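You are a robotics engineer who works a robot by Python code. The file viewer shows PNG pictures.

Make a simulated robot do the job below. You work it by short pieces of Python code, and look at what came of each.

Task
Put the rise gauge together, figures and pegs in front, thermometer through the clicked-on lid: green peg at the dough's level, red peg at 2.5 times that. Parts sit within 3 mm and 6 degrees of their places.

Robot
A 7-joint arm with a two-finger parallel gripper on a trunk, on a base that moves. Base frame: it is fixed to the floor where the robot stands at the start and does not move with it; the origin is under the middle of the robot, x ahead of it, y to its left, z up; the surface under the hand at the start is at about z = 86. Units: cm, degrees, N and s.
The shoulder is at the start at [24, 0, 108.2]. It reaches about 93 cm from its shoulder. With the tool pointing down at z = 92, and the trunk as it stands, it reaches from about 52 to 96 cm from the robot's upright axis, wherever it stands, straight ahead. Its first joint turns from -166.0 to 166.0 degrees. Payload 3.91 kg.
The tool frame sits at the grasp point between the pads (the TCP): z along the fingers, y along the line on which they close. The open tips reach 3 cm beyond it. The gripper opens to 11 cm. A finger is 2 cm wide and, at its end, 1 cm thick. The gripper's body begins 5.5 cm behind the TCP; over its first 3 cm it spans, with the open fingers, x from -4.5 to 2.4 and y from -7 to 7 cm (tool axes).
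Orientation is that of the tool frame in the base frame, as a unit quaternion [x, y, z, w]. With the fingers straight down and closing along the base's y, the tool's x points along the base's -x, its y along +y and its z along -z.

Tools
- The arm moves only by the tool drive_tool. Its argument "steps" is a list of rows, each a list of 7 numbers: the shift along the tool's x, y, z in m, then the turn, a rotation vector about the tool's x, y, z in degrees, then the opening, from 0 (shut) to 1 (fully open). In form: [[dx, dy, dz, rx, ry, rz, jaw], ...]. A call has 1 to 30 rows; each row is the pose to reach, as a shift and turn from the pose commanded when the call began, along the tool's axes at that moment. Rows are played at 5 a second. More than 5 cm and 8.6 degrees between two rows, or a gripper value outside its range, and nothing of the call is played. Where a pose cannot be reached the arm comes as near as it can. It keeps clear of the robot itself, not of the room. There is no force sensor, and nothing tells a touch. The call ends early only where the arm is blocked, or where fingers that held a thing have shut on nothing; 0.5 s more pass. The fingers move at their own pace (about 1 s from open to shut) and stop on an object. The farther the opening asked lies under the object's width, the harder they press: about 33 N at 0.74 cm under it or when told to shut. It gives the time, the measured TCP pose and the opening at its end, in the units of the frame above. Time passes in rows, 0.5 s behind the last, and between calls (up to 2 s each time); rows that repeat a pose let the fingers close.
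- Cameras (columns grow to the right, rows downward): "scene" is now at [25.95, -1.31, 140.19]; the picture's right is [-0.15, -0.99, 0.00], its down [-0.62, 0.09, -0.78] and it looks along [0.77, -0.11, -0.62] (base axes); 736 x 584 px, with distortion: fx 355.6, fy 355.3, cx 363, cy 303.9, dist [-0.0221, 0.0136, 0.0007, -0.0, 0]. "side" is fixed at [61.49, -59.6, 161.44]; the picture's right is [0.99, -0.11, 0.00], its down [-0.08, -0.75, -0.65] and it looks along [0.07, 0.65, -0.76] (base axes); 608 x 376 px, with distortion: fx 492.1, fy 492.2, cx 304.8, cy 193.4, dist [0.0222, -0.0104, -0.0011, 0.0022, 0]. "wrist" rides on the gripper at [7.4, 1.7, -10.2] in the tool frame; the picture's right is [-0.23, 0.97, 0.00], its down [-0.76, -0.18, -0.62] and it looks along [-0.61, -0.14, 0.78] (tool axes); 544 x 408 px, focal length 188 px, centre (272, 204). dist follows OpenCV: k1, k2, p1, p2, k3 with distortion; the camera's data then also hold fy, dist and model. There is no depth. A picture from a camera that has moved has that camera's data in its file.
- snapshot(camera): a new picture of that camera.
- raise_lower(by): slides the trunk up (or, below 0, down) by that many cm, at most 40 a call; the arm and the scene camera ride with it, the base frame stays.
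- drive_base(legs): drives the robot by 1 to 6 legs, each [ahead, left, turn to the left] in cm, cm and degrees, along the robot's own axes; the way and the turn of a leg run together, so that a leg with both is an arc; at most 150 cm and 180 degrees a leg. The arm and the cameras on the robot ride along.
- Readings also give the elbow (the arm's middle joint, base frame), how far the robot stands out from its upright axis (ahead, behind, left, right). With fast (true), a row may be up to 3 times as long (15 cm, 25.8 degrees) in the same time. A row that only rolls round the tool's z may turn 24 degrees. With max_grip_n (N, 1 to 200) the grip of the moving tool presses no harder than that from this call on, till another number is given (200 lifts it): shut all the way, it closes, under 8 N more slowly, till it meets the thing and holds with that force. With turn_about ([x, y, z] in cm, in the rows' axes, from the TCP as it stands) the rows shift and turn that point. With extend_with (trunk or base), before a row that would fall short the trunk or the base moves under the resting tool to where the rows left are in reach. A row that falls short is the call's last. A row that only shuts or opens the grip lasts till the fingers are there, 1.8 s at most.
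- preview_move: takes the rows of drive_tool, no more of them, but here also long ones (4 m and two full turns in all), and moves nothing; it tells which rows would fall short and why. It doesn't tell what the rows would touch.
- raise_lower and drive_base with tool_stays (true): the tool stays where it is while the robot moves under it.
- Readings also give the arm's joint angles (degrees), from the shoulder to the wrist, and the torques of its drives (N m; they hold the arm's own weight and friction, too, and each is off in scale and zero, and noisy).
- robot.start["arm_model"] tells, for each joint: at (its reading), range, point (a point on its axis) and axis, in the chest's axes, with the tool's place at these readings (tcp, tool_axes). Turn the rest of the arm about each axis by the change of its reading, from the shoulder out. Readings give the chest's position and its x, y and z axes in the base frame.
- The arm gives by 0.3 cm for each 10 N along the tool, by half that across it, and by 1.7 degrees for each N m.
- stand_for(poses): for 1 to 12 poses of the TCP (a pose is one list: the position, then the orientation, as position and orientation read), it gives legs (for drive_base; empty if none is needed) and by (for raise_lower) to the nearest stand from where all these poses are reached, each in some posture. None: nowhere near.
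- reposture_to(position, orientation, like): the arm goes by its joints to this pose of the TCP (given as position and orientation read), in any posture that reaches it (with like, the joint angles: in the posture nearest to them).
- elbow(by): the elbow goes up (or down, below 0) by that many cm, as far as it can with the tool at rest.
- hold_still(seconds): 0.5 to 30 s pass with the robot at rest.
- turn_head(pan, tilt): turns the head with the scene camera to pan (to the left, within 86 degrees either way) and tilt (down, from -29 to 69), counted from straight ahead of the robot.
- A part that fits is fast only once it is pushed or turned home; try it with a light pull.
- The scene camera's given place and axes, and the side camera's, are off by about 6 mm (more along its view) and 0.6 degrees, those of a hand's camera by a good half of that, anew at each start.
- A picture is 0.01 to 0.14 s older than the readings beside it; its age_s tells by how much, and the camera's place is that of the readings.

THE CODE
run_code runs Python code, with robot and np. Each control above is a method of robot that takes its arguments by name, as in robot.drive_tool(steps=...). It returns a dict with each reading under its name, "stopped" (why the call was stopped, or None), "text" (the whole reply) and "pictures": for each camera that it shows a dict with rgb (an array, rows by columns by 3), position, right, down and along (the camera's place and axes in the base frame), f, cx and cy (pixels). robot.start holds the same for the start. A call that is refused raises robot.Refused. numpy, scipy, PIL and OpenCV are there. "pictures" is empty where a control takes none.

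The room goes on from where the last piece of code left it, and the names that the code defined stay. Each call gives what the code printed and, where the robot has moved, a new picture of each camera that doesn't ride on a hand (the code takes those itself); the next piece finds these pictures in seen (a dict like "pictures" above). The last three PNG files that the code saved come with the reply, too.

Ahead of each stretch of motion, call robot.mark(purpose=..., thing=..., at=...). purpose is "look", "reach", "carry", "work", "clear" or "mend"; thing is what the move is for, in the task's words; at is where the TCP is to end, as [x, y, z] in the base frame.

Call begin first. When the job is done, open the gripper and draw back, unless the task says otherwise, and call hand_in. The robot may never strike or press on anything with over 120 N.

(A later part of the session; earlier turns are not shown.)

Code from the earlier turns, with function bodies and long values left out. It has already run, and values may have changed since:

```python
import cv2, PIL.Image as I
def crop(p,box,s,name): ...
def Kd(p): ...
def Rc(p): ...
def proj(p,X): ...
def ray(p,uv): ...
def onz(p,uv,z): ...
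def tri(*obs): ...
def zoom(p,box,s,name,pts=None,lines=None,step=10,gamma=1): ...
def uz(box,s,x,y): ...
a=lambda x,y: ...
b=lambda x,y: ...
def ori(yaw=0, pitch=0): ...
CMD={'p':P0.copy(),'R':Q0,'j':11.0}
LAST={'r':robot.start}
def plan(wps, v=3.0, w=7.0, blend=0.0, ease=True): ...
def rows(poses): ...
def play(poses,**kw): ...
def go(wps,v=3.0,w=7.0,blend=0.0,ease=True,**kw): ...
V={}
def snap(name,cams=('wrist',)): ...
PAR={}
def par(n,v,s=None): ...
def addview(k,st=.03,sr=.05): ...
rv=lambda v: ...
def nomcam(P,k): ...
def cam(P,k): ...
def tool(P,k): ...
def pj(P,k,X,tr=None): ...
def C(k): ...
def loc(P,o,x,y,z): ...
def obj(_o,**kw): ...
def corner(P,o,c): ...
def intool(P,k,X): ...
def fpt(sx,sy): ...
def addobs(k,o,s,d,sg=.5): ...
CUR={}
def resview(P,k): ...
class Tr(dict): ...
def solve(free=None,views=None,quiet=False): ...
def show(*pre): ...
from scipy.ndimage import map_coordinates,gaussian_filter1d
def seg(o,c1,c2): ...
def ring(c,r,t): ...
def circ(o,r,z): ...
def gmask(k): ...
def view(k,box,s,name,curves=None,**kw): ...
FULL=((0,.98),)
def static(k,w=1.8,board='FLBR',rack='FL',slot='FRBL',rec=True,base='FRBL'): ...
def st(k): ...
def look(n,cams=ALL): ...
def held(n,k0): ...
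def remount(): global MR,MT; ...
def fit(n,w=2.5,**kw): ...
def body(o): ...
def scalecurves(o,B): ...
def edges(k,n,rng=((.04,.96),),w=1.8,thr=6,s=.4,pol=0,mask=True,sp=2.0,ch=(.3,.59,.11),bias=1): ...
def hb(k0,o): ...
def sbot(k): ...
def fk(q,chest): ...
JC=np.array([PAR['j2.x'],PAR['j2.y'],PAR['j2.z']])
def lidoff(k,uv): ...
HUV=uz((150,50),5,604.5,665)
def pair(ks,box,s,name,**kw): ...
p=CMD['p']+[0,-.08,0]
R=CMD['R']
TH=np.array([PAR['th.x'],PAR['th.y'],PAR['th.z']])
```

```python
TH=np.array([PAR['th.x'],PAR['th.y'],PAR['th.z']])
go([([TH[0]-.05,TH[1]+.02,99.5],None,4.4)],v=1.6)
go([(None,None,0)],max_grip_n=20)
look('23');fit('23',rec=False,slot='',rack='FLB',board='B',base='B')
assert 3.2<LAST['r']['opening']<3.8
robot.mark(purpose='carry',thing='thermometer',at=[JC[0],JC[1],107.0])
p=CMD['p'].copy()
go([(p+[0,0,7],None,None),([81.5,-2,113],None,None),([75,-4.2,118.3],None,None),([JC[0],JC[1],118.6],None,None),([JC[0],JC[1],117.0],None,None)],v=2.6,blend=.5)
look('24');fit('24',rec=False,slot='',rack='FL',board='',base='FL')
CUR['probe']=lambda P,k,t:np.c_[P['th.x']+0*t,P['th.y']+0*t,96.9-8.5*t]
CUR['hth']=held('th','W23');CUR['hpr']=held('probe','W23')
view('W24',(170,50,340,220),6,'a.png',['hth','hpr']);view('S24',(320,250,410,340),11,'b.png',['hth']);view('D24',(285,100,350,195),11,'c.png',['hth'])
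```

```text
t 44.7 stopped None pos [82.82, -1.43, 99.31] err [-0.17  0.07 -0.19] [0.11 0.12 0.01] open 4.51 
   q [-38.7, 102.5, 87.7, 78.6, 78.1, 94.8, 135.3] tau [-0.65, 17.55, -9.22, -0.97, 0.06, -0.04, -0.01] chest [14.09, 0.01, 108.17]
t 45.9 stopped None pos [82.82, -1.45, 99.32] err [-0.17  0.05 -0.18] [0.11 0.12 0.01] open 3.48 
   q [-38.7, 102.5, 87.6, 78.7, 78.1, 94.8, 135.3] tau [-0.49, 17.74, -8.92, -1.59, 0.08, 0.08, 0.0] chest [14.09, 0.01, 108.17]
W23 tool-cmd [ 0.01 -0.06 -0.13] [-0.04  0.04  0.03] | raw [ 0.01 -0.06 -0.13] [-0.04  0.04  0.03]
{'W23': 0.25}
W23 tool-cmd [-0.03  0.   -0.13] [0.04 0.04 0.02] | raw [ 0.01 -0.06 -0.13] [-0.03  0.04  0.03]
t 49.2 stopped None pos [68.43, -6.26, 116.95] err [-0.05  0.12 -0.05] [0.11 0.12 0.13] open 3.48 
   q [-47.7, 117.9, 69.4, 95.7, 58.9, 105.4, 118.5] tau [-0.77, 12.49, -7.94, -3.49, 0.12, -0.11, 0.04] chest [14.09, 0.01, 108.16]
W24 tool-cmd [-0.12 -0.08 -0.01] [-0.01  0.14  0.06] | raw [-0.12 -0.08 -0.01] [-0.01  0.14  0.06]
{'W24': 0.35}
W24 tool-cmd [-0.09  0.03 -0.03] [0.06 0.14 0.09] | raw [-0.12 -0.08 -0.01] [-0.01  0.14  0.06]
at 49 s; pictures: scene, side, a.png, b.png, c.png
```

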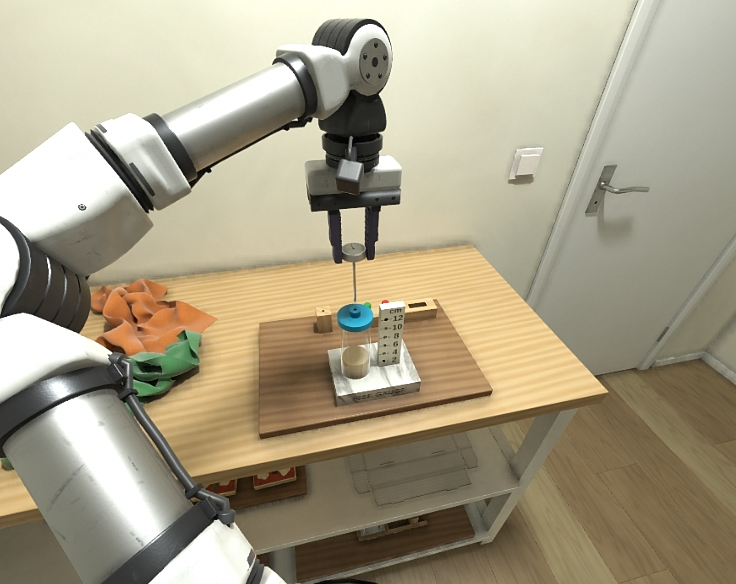

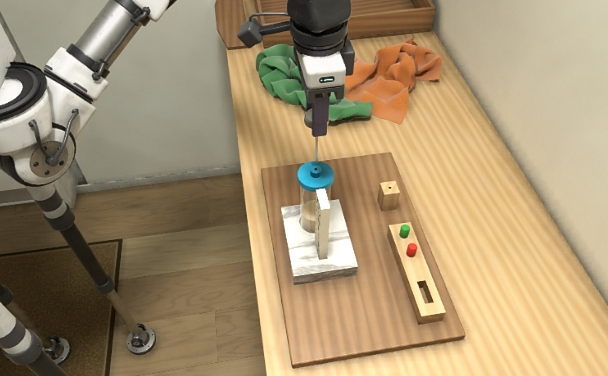

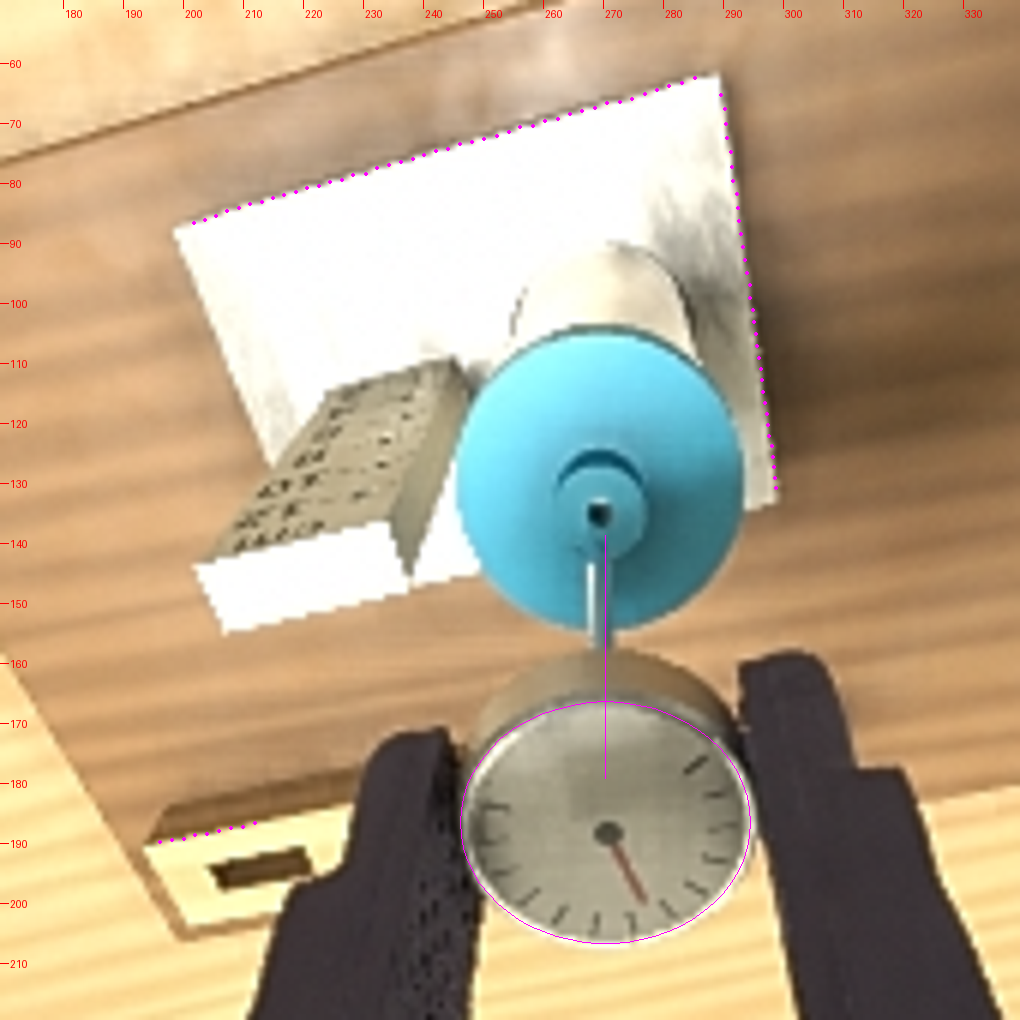

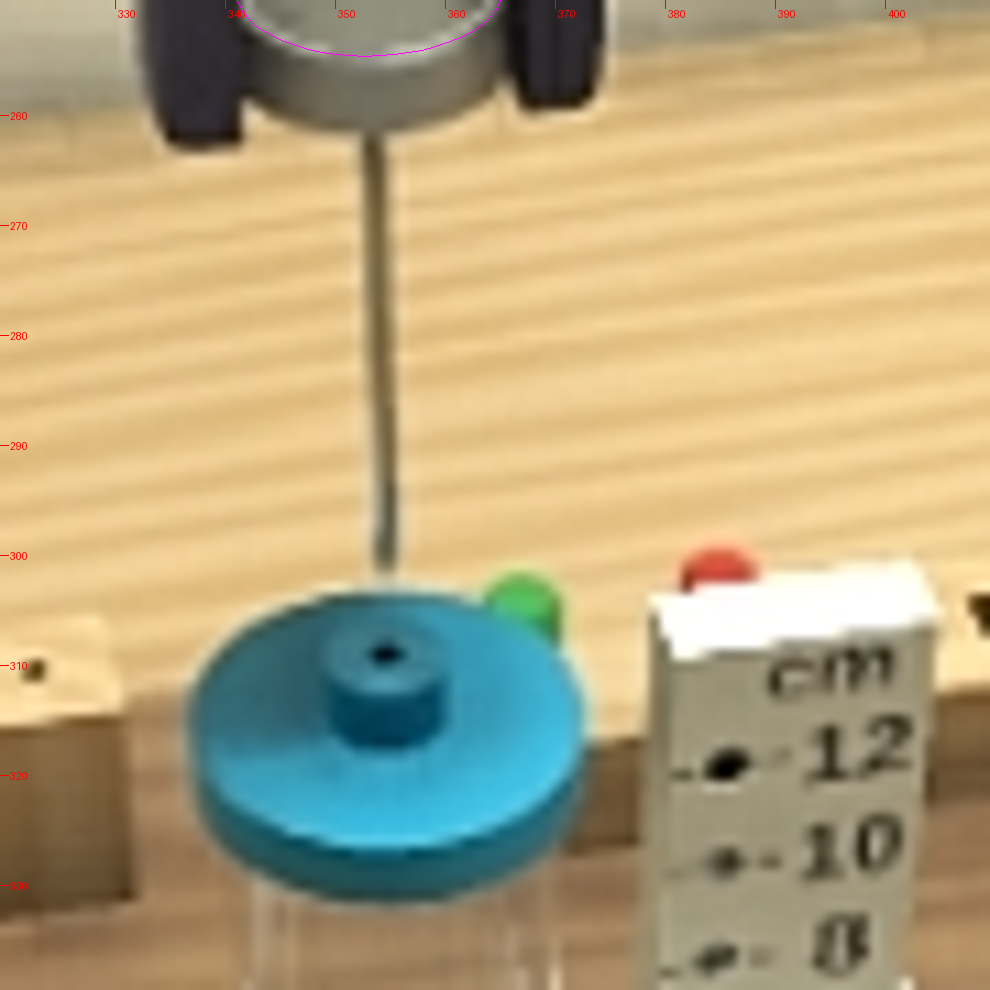

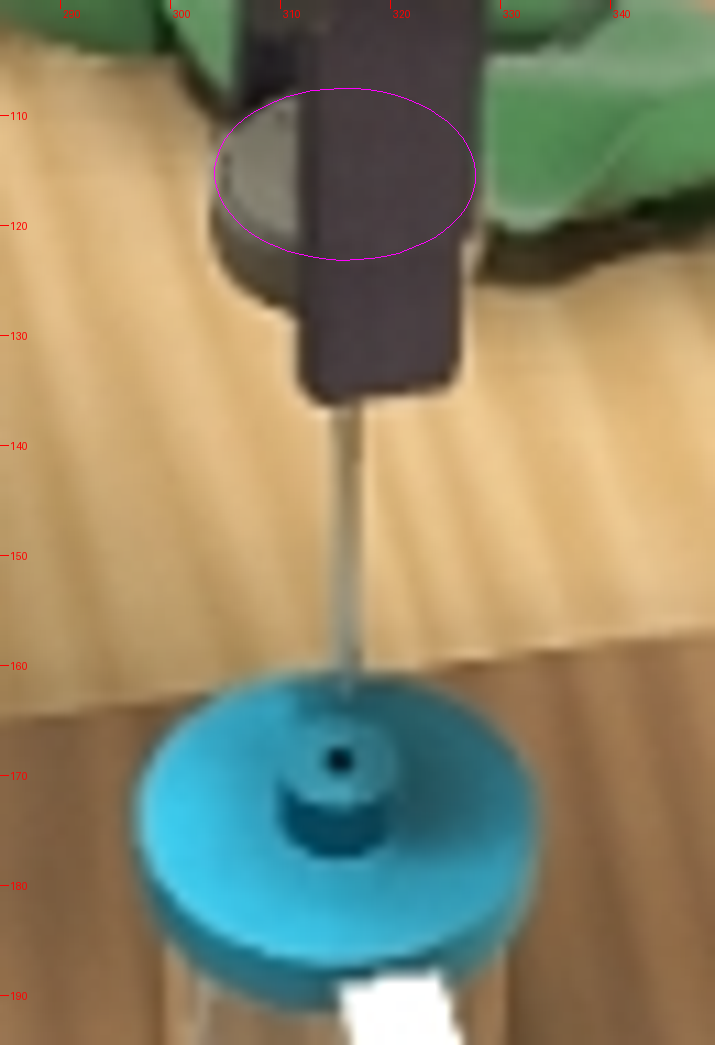

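```python
def gray(k): return V[k]['rgb'].astype(float)@[.3,.59,.11]
def blob(k,uv,r=3,fr=.35):
    g=gray(k);uv=np.array(uv,float)
    for it in range(4):
        o=np.arange(-r,r+.01,.25);X,Y=np.meshgrid(o,o);a=map_coordinates(g,[uv[1]+Y,uv[0]+X],order=3);rr=np.hypot(X,Y)
        bg=np.median(a[(rr>r-.7)&(rr<=r)]);w=np.clip(bg-a-fr*(bg-a[rr<=r].min()),0,None)*(rr<=r)
        uv=uv+[(w*X).sum()/w.sum(),(w*Y).sum()/w.sum()]
    return uv
def vline(k,u0,v0,u1,v1,h=3):
    g=gray(k);out=[]
    for v in range(v0,v1+1):
        u=u0+(u1-u0)*(v-v0)/(v1-v0);o=np.arange(-h,h+.01,.1);a=map_coordinates(g,[v+0*o,u+o],order=3);bg=np.linspace(a[0],a[-1],len(a));d=bg-a
        i=np.where(d>.4*d.max())[0];out.append((v,u+(o[i[0]]+o[i[-1]])/2))
    out=np.array(out);c=np.polyfit(out[:,0],out[:,1],1);return c,np.std(np.polyval(c,out[:,0])-out[:,1])
def probecheck(n,sv,dv,tipv):
    S,D='S'+n,'D'+n
    hs=blob(S,(354.5,309),2.3);hd=blob(D,(315.4,168.6),2.3);H,e=tri((C(S),hs),(C(D),hd));print('hole',hs,hd,H,e)
    cs,es=vline(S,353.6+(sv[0]-265)*.03,sv[0],353.6+(sv[1]-265)*.03,sv[1]);cd,ed=vline(D,316,dv[0],316,dv[1]);print(cs,es,cd,ed)
    pl=[]
    for k,c,vs in((S,cs,sv),(D,cd,dv)):
        nrm=np.cross(*[ray(C(k),(np.polyval(c,v),v)) for v in vs]);pl.append((nrm,nrm@C(k)['position']))
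    f=lambda z:np.linalg.solve(np.array([pl[0][0],pl[1][0],[0,0,1]]),[pl[0][1],pl[1][1],z])
    for dz in(0,1.4,5,9):print(dz,f(H[2]+dz)-H,pj(PAR,S,f(H[2]+dz)))
probecheck('24',(265,298),(138,158),0)
hw=blob('W24',uz((170,50),6,598,514),3);HL=onz(C('W24'),hw,104.64);print(hw,HL,JC)
print('model',CUR['hpr'](PAR,'W24',np.array([0,1.]))-HL)
g=gray('W24');print(np.arange(264,276));print(g[137:158,264:276].round().astype(int))
zoom(V['W24'],(250,120,290,165),22,'a.png',lines=[pj(PAR,'W24',HL+np.outer(np.linspace(0,8,5),[0,0,1]))],pts=pj(PAR,'W24',HL+[[0,0,1.4]]))
```

```text
hole [354.6  308.99] [315.44 168.63] [ 68.53  -6.49 104.68] [0.02332764608056604, 0.023327646080558845]
[  0.04 343.23] 0.06523603911177955 [ -0.01 317.27] 0.08654985944211534
0 [ 0.07 -0.13  0.  ] [[355.25 308.51]]
1.4 [ 0.07 -0.1   1.4 ] [[354.99 301.66]]
5 [ 0.04 -0.01  5.  ] [[354.26 283.01]]
9 [0.02 0.08 9.  ] [[353.38 260.34]]
[269.27 135.42] [ 68.53  -6.52 104.64] [ 68.48  -6.38 103.27]
model [[-0.07  0.14  9.86]
 [-0.08  0.14  1.36]]
[264 265 266 267 268 269 270 271 272 273 274 275]
[[139 138 140 149 108  68  56  99 115 110 108 110]
 [137 132 137 138 117 117 114 108 109 107 105 108]
 [134 128 128 127 116 111 111 104 105 105 104 107]
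 [130 127 130 121 117  95  91 105 105 103 103  96]
 [125 115 100 116 117 105  84 103 105 101  97  73]
 [128 126 111 106 118 110  97 105 106  88  72  69]
 [130 127 120 120 135 108  98 100  77  72  75  76]
 [132 129 121 134 242 121  96 109  78  76  80  80]
 [131 132 120 134 250 123  98 109  80  80  82  83]
 [133 127 118 132 250 124 101 109  80  79  82  84]
 [136 133 124 131 240 120 106 108  82  84  86  86]
 [139 136 128 135 238 121 107 106  85  90  89  90]
 [137 135 130 135 230 122 110 103  95  95  96  95]
 [138 134 127 136 226 126 113 104 103 104 104 103]
 [140 140 132 138 222 129 117 101 106 108 110 109]
 [138 137 133 139 216 132 117  99 110 113 114 112]
 [137 138 132 136 207 133 116  96 108 111 111 115]
 [155 152 139 140 197 134 115  94 113 124 123 139]
 [175 175 178 174 200 137 114  98 155 196 191 189]
 [172 173 173 176 168 136 116  96 145 185 177 176]
 [172 169 167 170 182 141 117  99 136 173 168 168]]
at 49 s; pictures: a.png
```

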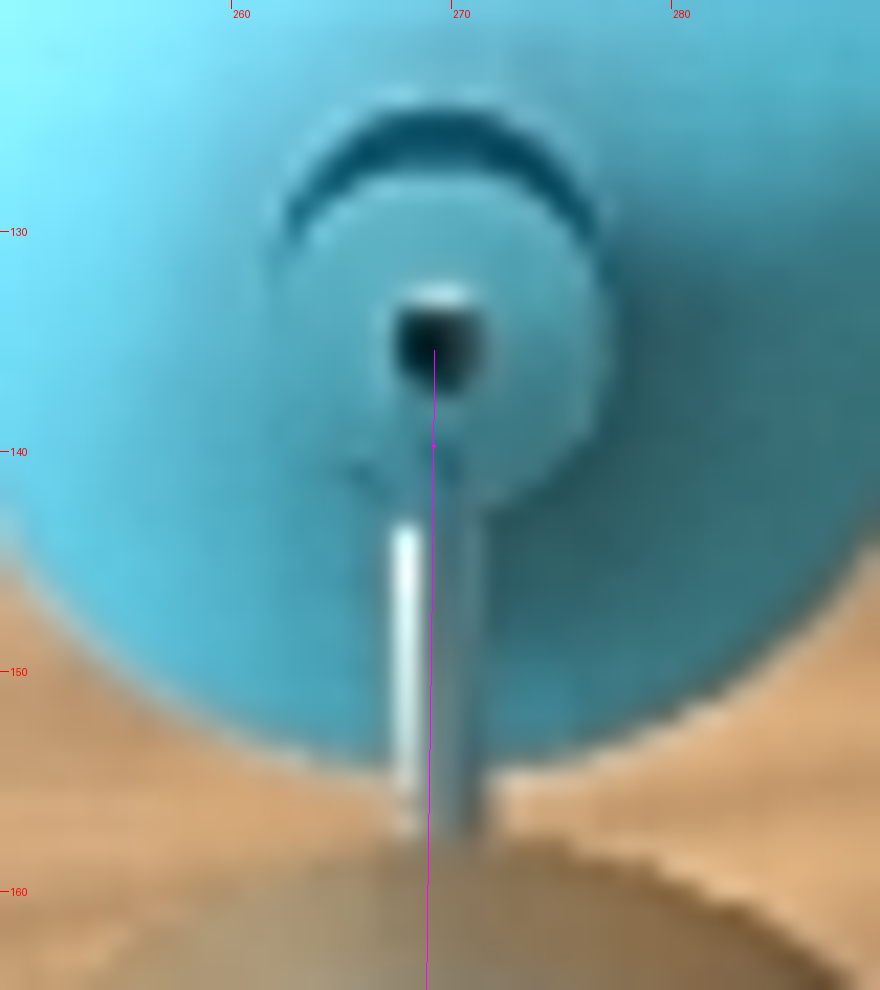

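```python
p=CMD['p']+[0,.05,0]
go([(p-[0,0,1.1],None,None)],v=.6)
look('25');fit('25',rec=False,slot='',rack='FL',board='',base='FL')
probecheck('25',(272,300),(144,158),0)
print('model',CUR['hpr'](PAR,'W25',np.array([0,1.]))-HL)
zoom(V['W25'],(250,120,290,165),22,'a.png',lines=[pj(PAR,'W25',HL+np.outer(np.linspace(0,8,5),[0,0,1])),pj(PAR,'W25',ring(HL,.25,np.linspace(0,1,30)))])
view('S25',(335,285,375,325),22,'b.png');view('D25',(295,145,335,185),22,'c.png')
```

```text
t 50.3 stopped None pos [68.49, -6.2, 115.72] err [ 0.01  0.13 -0.18] [0.11 0.12 0.01] open 3.48 
   q [-48.1, 117.0, 70.0, 97.1, 59.7, 104.3, 118.2] tau [-1.1, 12.98, -8.08, -3.36, 0.06, -0.01, 0.02] chest [14.09, 0.01, 108.16]
W25 tool-cmd [ 0.07  0.03 -0.18] [ 0.09  0.14 -0.02] | raw [ 0.07  0.03 -0.18] [ 0.09  0.14 -0.02]
{'W25': 0.54}
W25 tool-cmd [ 0.    0.06 -0.17] [0.06 0.16 0.02] | raw [ 0.07  0.03 -0.18] [ 0.09  0.14 -0.02]
hole [354.64 308.96] [315.42 168.63] [ 68.53  -6.49 104.68] [0.019763947059458296, 0.01976394705944582]
[  0.04 343.09] 0.06277343786542856 [ -0.   316.19] 0.041626170797200115
0 [0.13 0.03 0.  ] [[354.27 308.35]]
1.4 [0.12 0.06 1.4 ] [[354.02 301.53]]
5 [0.07 0.13 5.  ] [[353.35 282.96]]
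9 [0.02 0.21 9.  ] [[352.53 260.37]]
model [[0.03 0.21 8.62]
 [0.01 0.22 0.12]]
at 50 s; pictures: scene, side, a.png, b.png, c.png
```

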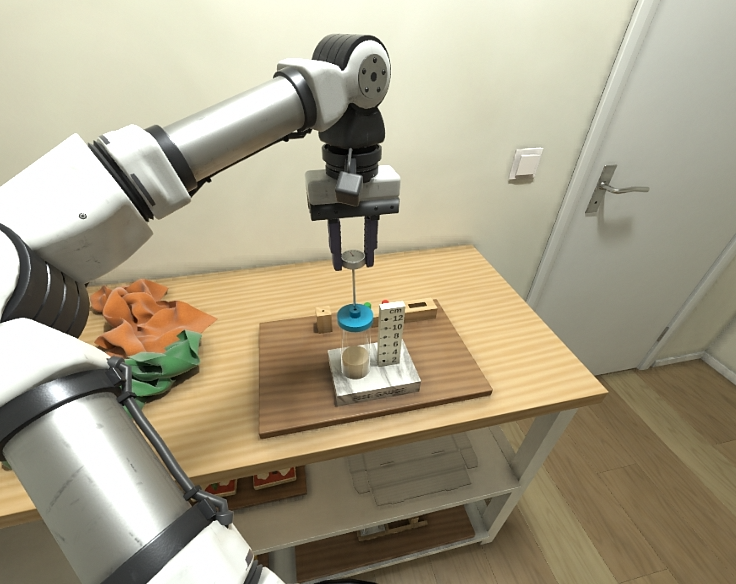

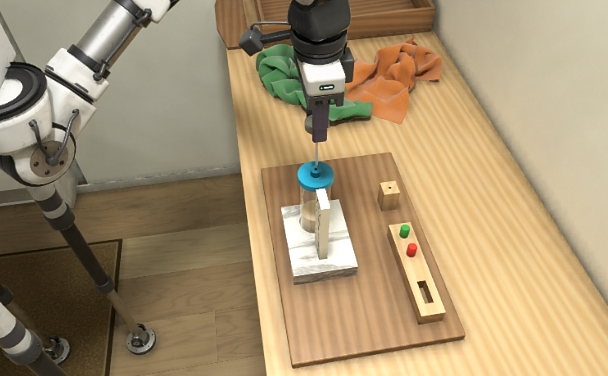

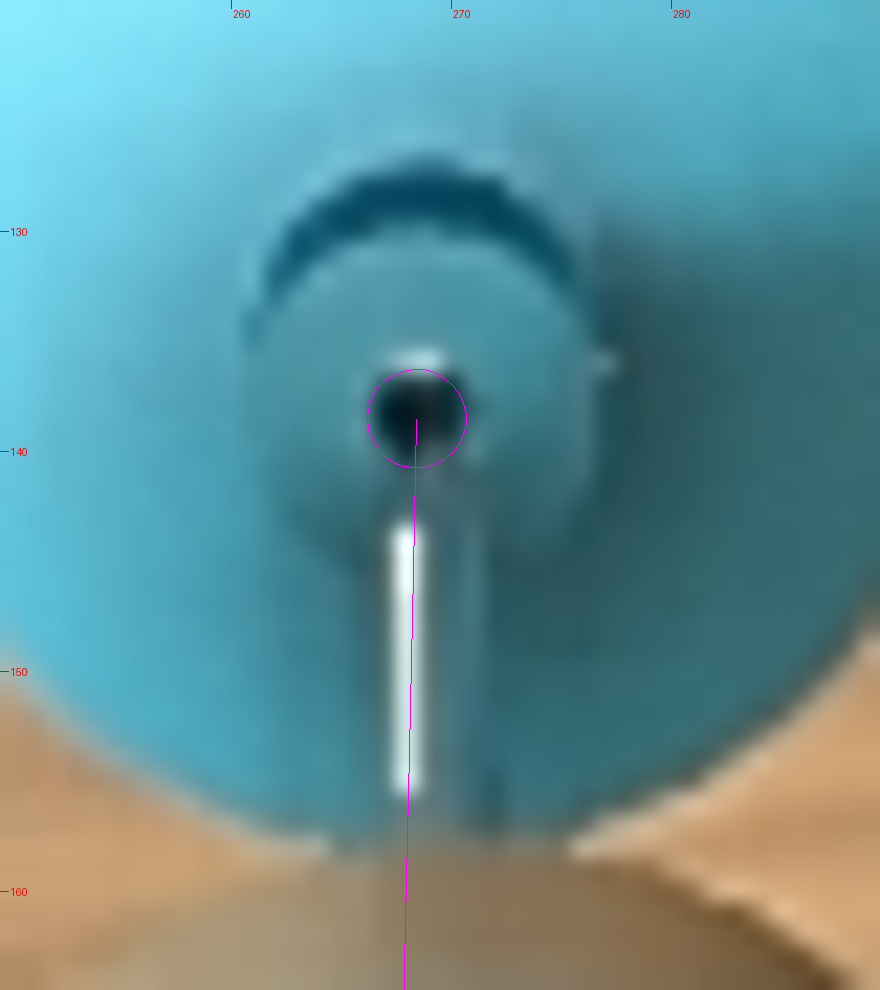

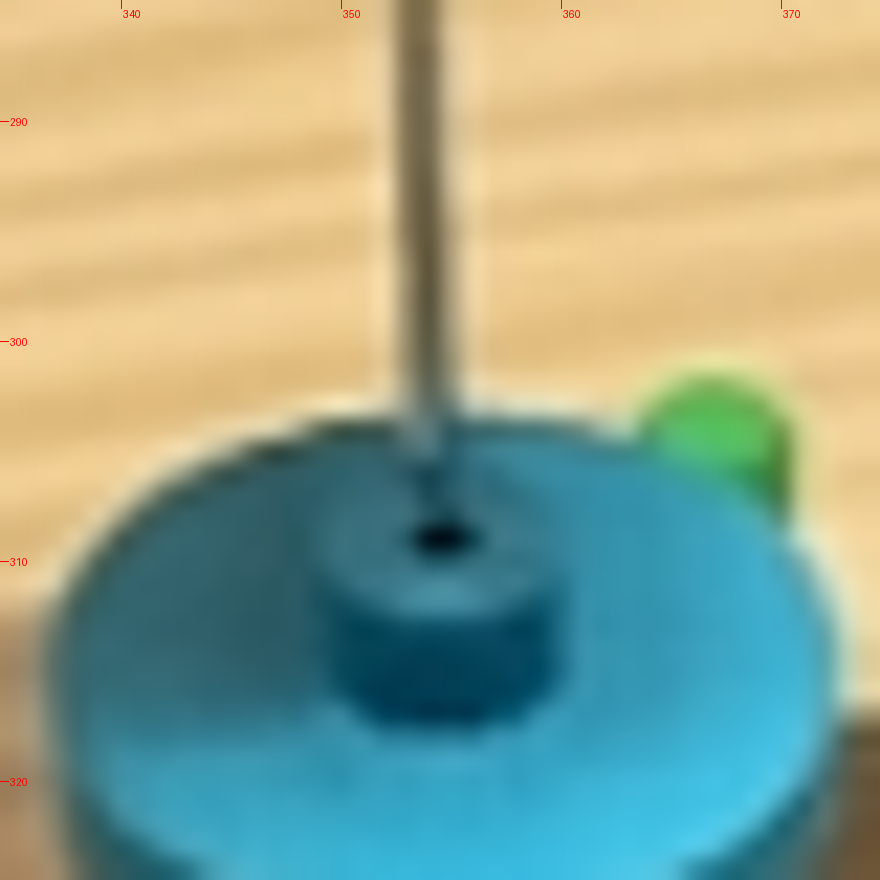

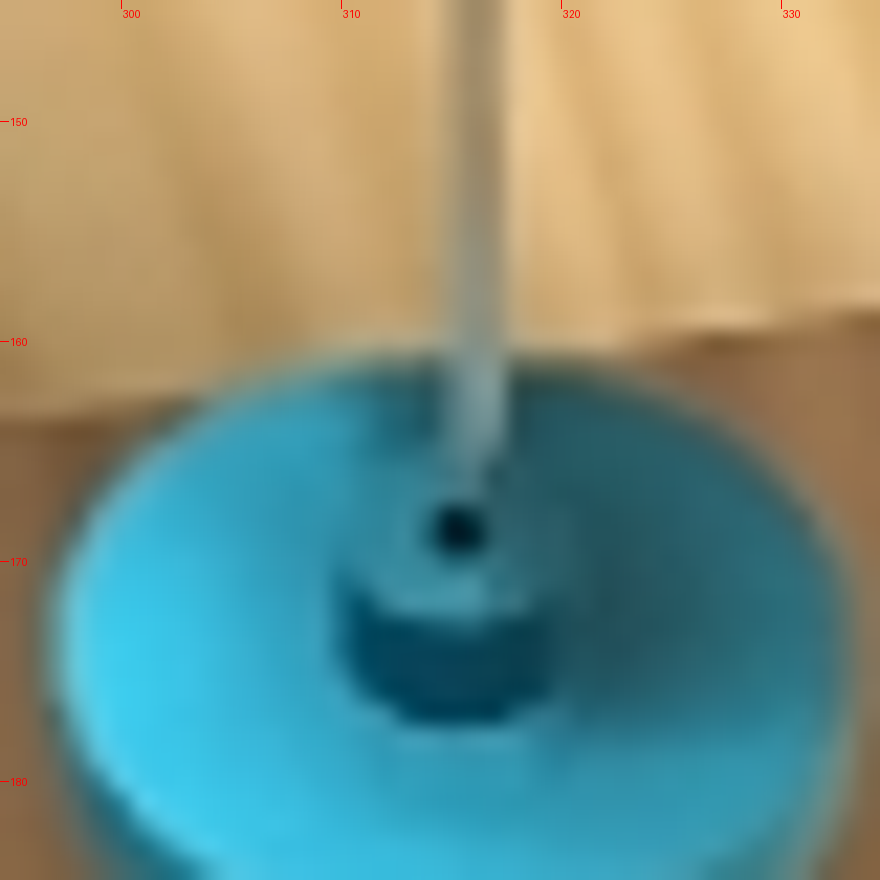

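```python
p=CMD['p']+[-.08,-.07,0];R=CMD['R']
robot.mark(purpose='work',thing='thermometer',at=[HL[0],HL[1],107.0])
play([(p-[0,.015*d,d],R,0) for d in(.05,.3,.7,1.2)])
look('26');fit('26',rec=False,slot='',rack='FL',board='',base='FL')
print('model',CUR['hpr'](PAR,'W26',np.array([0,1.]))-HL)
zoom(V['W26'],(230,100,310,215),9,'a.png',lines=[pj(PAR,'W26',CUR['hth'](PAR,'W26',np.linspace(0,1,40))),pj(PAR,'W26',ring(HL,.9,np.linspace(0,1,30)))])
view('S26',(325,245,385,335),11,'b.png');view('D26',(295,115,335,195),12,'c.png')
```

```text
t 51.4 stopped None pos [68.48, -6.44, 114.61] err [ 0.08 -0.03 -0.09] [0.11 0.12 0.01] open 3.48 
   q [-48.3, 116.1, 70.6, 98.7, 60.4, 103.3, 117.6] tau [-0.82, 13.19, -8.32, -3.67, 0.04, -0.05, 0.03] chest [14.1, 0.01, 108.16]
W26 tool-cmd [ 0.04  0.05 -0.14] [ 0.02  0.14 -0.03] | raw [ 0.04  0.05 -0.14] [ 0.02  0.14 -0.03]
{'W26': 0.38}
W26 tool-cmd [-0.02  0.06 -0.12] [0.1  0.2  0.02] | raw [ 0.04  0.04 -0.14] [ 0.02  0.14 -0.03]
model [[-0.07  0.13  7.47]
 [-0.1   0.14 -1.03]]
at 51 s; pictures: scene, side, a.png, b.png, c.png
```

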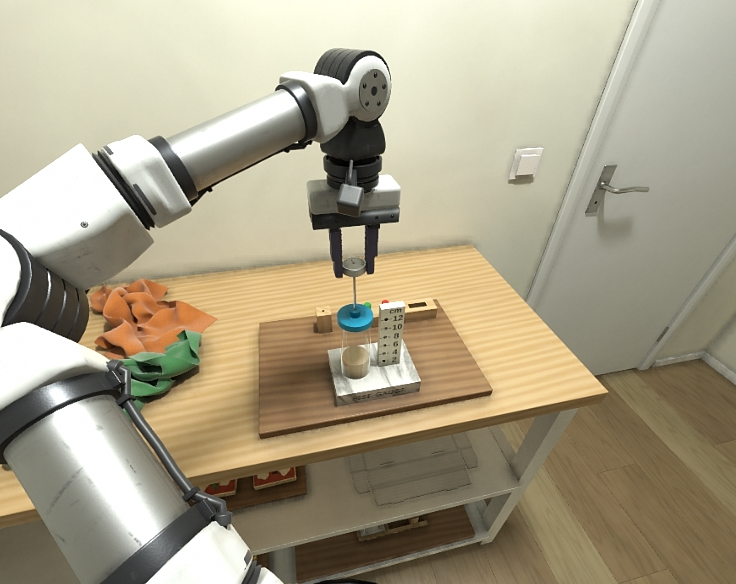

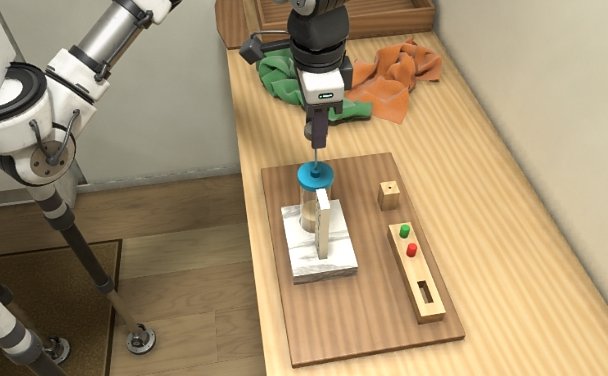

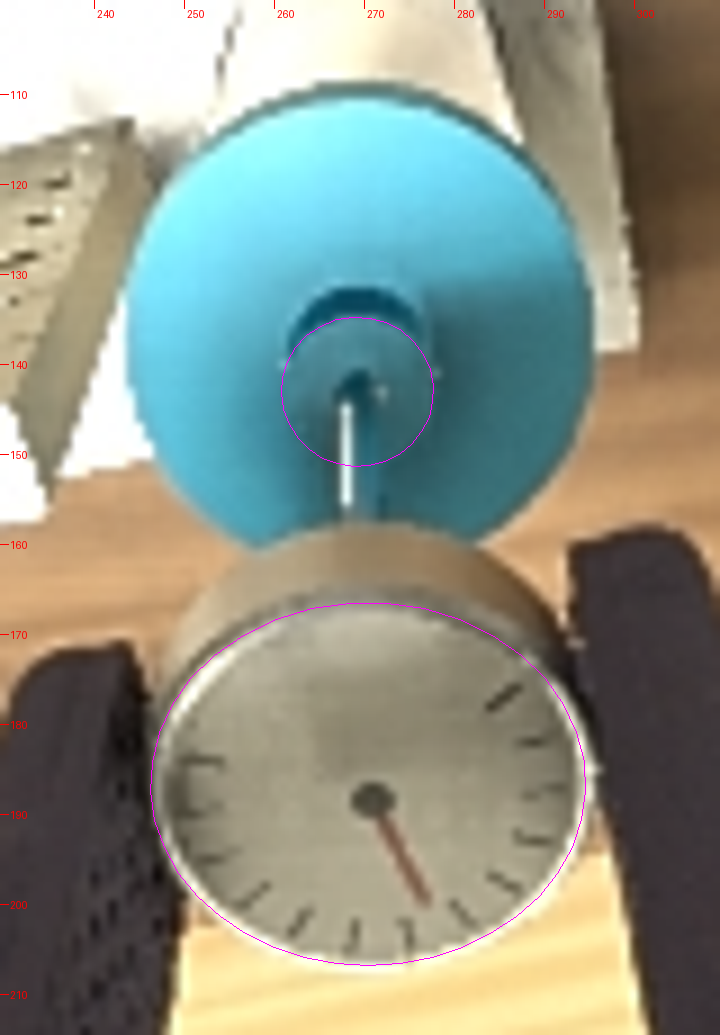

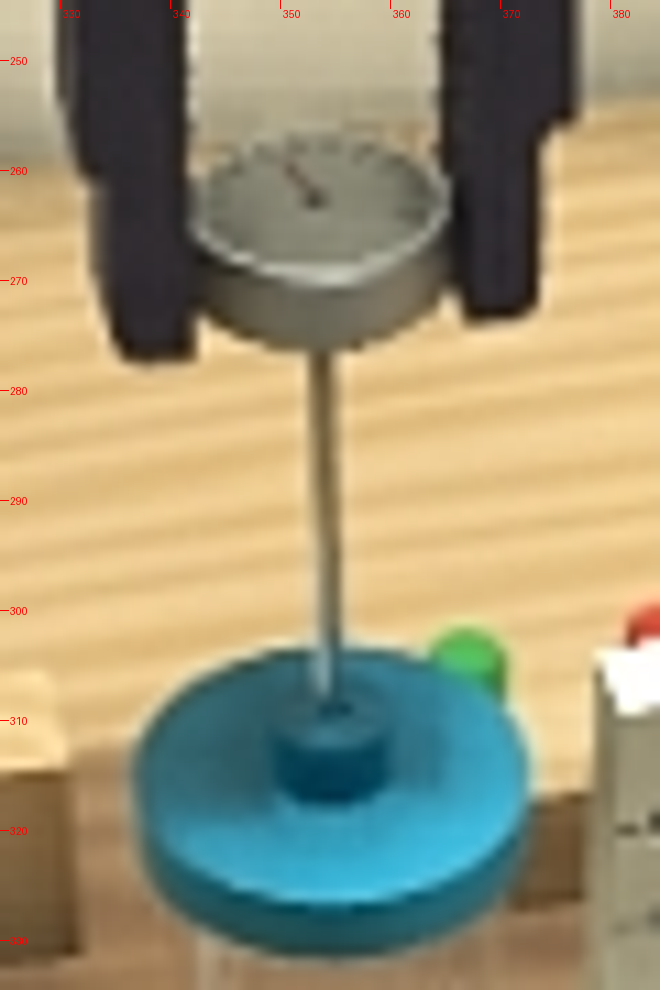

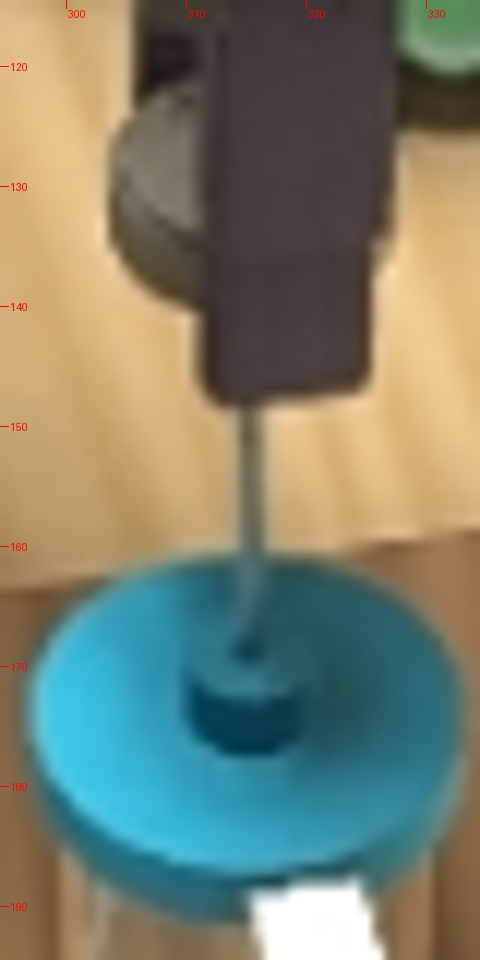

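```python
p=CMD['p'].copy();R=CMD['R']
play([(p+np.array([.05,-.13,-7.5])*d/7.5,R,0) for d in(.6,1.5,2.7,3.9,5.1,6.2,7.0,7.5,7.85)])
look('27');fit('27',rec=False,slot='',rack='FL',board='',base='FL')
print('model',CUR['hpr'](PAR,'W27',np.array([0,1.]))-HL)
view('W27',(150,50,370,260),5,'a.png',['hth']);view('S27',(320,270,420,390),9,'b.png')
# pegs
obj('pg',r=(.7,.1),h=(2.1,.3));obj('gr',x=83.8,y=-11.1);obj('rd',x=84.08,y=-15.05)
def cyl(o,B):
    # B gives shoulder centre and unit axis toward the head's free end
    def fr(P,k):
        c,a=B(P,k);e=cam(P,k)[0]-c;e-=a*(e@a);D=np.linalg.norm(e);e/=D;return c,a,e,np.cross(a,e),D
    def rg(P,k,t,h):
        c,a,e,f,D=fr(P,k);return c+a*h+P['pg.r']*(np.outer(np.cos(2*np.pi*t),e)+np.outer(np.sin(2*np.pi*t),f))
    CUR[o+'top']=lambda P,k,t:rg(P,k,t,P['pg.h']);CUR[o+'bot']=lambda P,k,t:rg(P,k,t,0)
    def sd(P,k,t,s):
        c,a,e,f,D=fr(P,k);cs=min(P['pg.r']/D,1);tt_=t if s>0 else 1-t
        return c+np.outer(tt_*P['pg.h'],a)+P['pg.r']*(cs*e+s*np.sqrt(1-cs*cs)*f)
    CUR[o+'s1']=lambda P,k,t:sd(P,k,t,1);CUR[o+'s2']=lambda P,k,t:sd(P,k,t,-1)
for o in('gr','rd'): cyl(o,lambda P,k,o=o:(np.array([P[o+'.x'],P[o+'.y'],P['rack.z']]),np.array([0,0,1.])))
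for it in range(3):
    for k in('W2','W3','W7','W8','W22','W23','D0'):
        for o in('gr','rd'):
            w=2.2 if it==0 else 1.3
            edges(k,o+'top',((.27,.73),),pol=1,w=w,thr=8,sp=1.5);edges(k,o+'bot',((-.22,.22),),pol=1,w=w,thr=8,sp=1.5)
            for s in('s1','s2'):edges(k,o+s,((.1,.9),),pol=1,w=w,thr=8)
    solve(['pg','gr','rd'],quiet=True)
solve();show('pg','gr','rd','rack','base','fin','Wt','Wr')
view('W23',(120,140,220,210),12,'c.png',['grtop','grbot','rdtop','rdbot'])
```

```text
t 53.4 stopped None pos [68.4, -6.58, 107.07] err [-0.06 -0.03  0.22] [0.23 0.01 0.13] open 3.48 
   q [-49.2, 111.3, 76.4, 106.0, 65.7, 96.4, 115.2] tau [0.08, 10.55, -5.32, -1.4, 0.0, -0.33, -0.05] chest [14.04, 0.03, 108.2]
W27 tool-cmd [-0.02  0.06  0.31] [0.07 0.03 0.11] | raw [-0.02  0.06  0.31] [0.07 0.03 0.11]
{'W27': 0.48}
W27 tool-cmd [-0.03  0.01  0.25] [0.16 0.03 0.1 ] | raw [-0.02  0.05  0.3 ] [0.07 0.03 0.11]
model [[-0.03 -0.04 -0.  ]
 [-0.03 -0.03 -8.5 ]]
{'D0': 0.51, 'S0': 0.54, 'S15': 0.55, 'W0': 0.51, 'W1': 0.42, 'W10': 0.53, 'W11': 0.42, 'W12': 0.42, 'W13': 0.51, 'W14': 0.35, 'W15': 0.25, 'W16': 0.32, 'W17': 0.27, 'W18': 0.34, 'W19': 0.36, 'W2': 0.69, 'W20': 0.39, 'W21': 0.38, 'W22': 0.38, 'W23': 0.29, 'W24': 0.34, 'W25': 0.54, 'W26': 0.38, 'W27': 0.48, 'W3': 0.48, 'W4': 0.59, 'W5': 0.38, 'W6': 0.33, 'W7': 0.74, 'W8': 0.35, 'W9': 0.42}
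pg.r=0.789(0.00)  pg.h=2.030(0.01)
gr.x=83.820(0.06)  gr.y=-11.130(0.02)
rd.x=84.093(0.06)  rd.y=-15.122(0.02)
rack.x=84.270(0.06)  rack.y=-17.614(0.02)  rack.a=3.886(0.07)  rack.hx=1.995(0.00)  rack.hy=9.001(0.01)  rack.z=90.887(0.27)
base.x=68.669(0.06)  base.y=-9.634(0.02)  base.a=3.871(0.05)  base.hx=5.498(0.00)  base.hy=7.491(0.01)  base.z=90.861(0.26)
fin.z=2.740(0.27)  fin.hx=0.947(0.02)  fin.o=0.072(0.04)
Wt0=0.045(0.02)  Wt1=-0.127(0.16)  Wt2=0.504(0.22)
Wr0=-0.337(0.04)  Wr1=0.192(0.04)  Wr2=0.156(0.05)
at 53 s; pictures: scene, side, a.png, b.png, c.png
```

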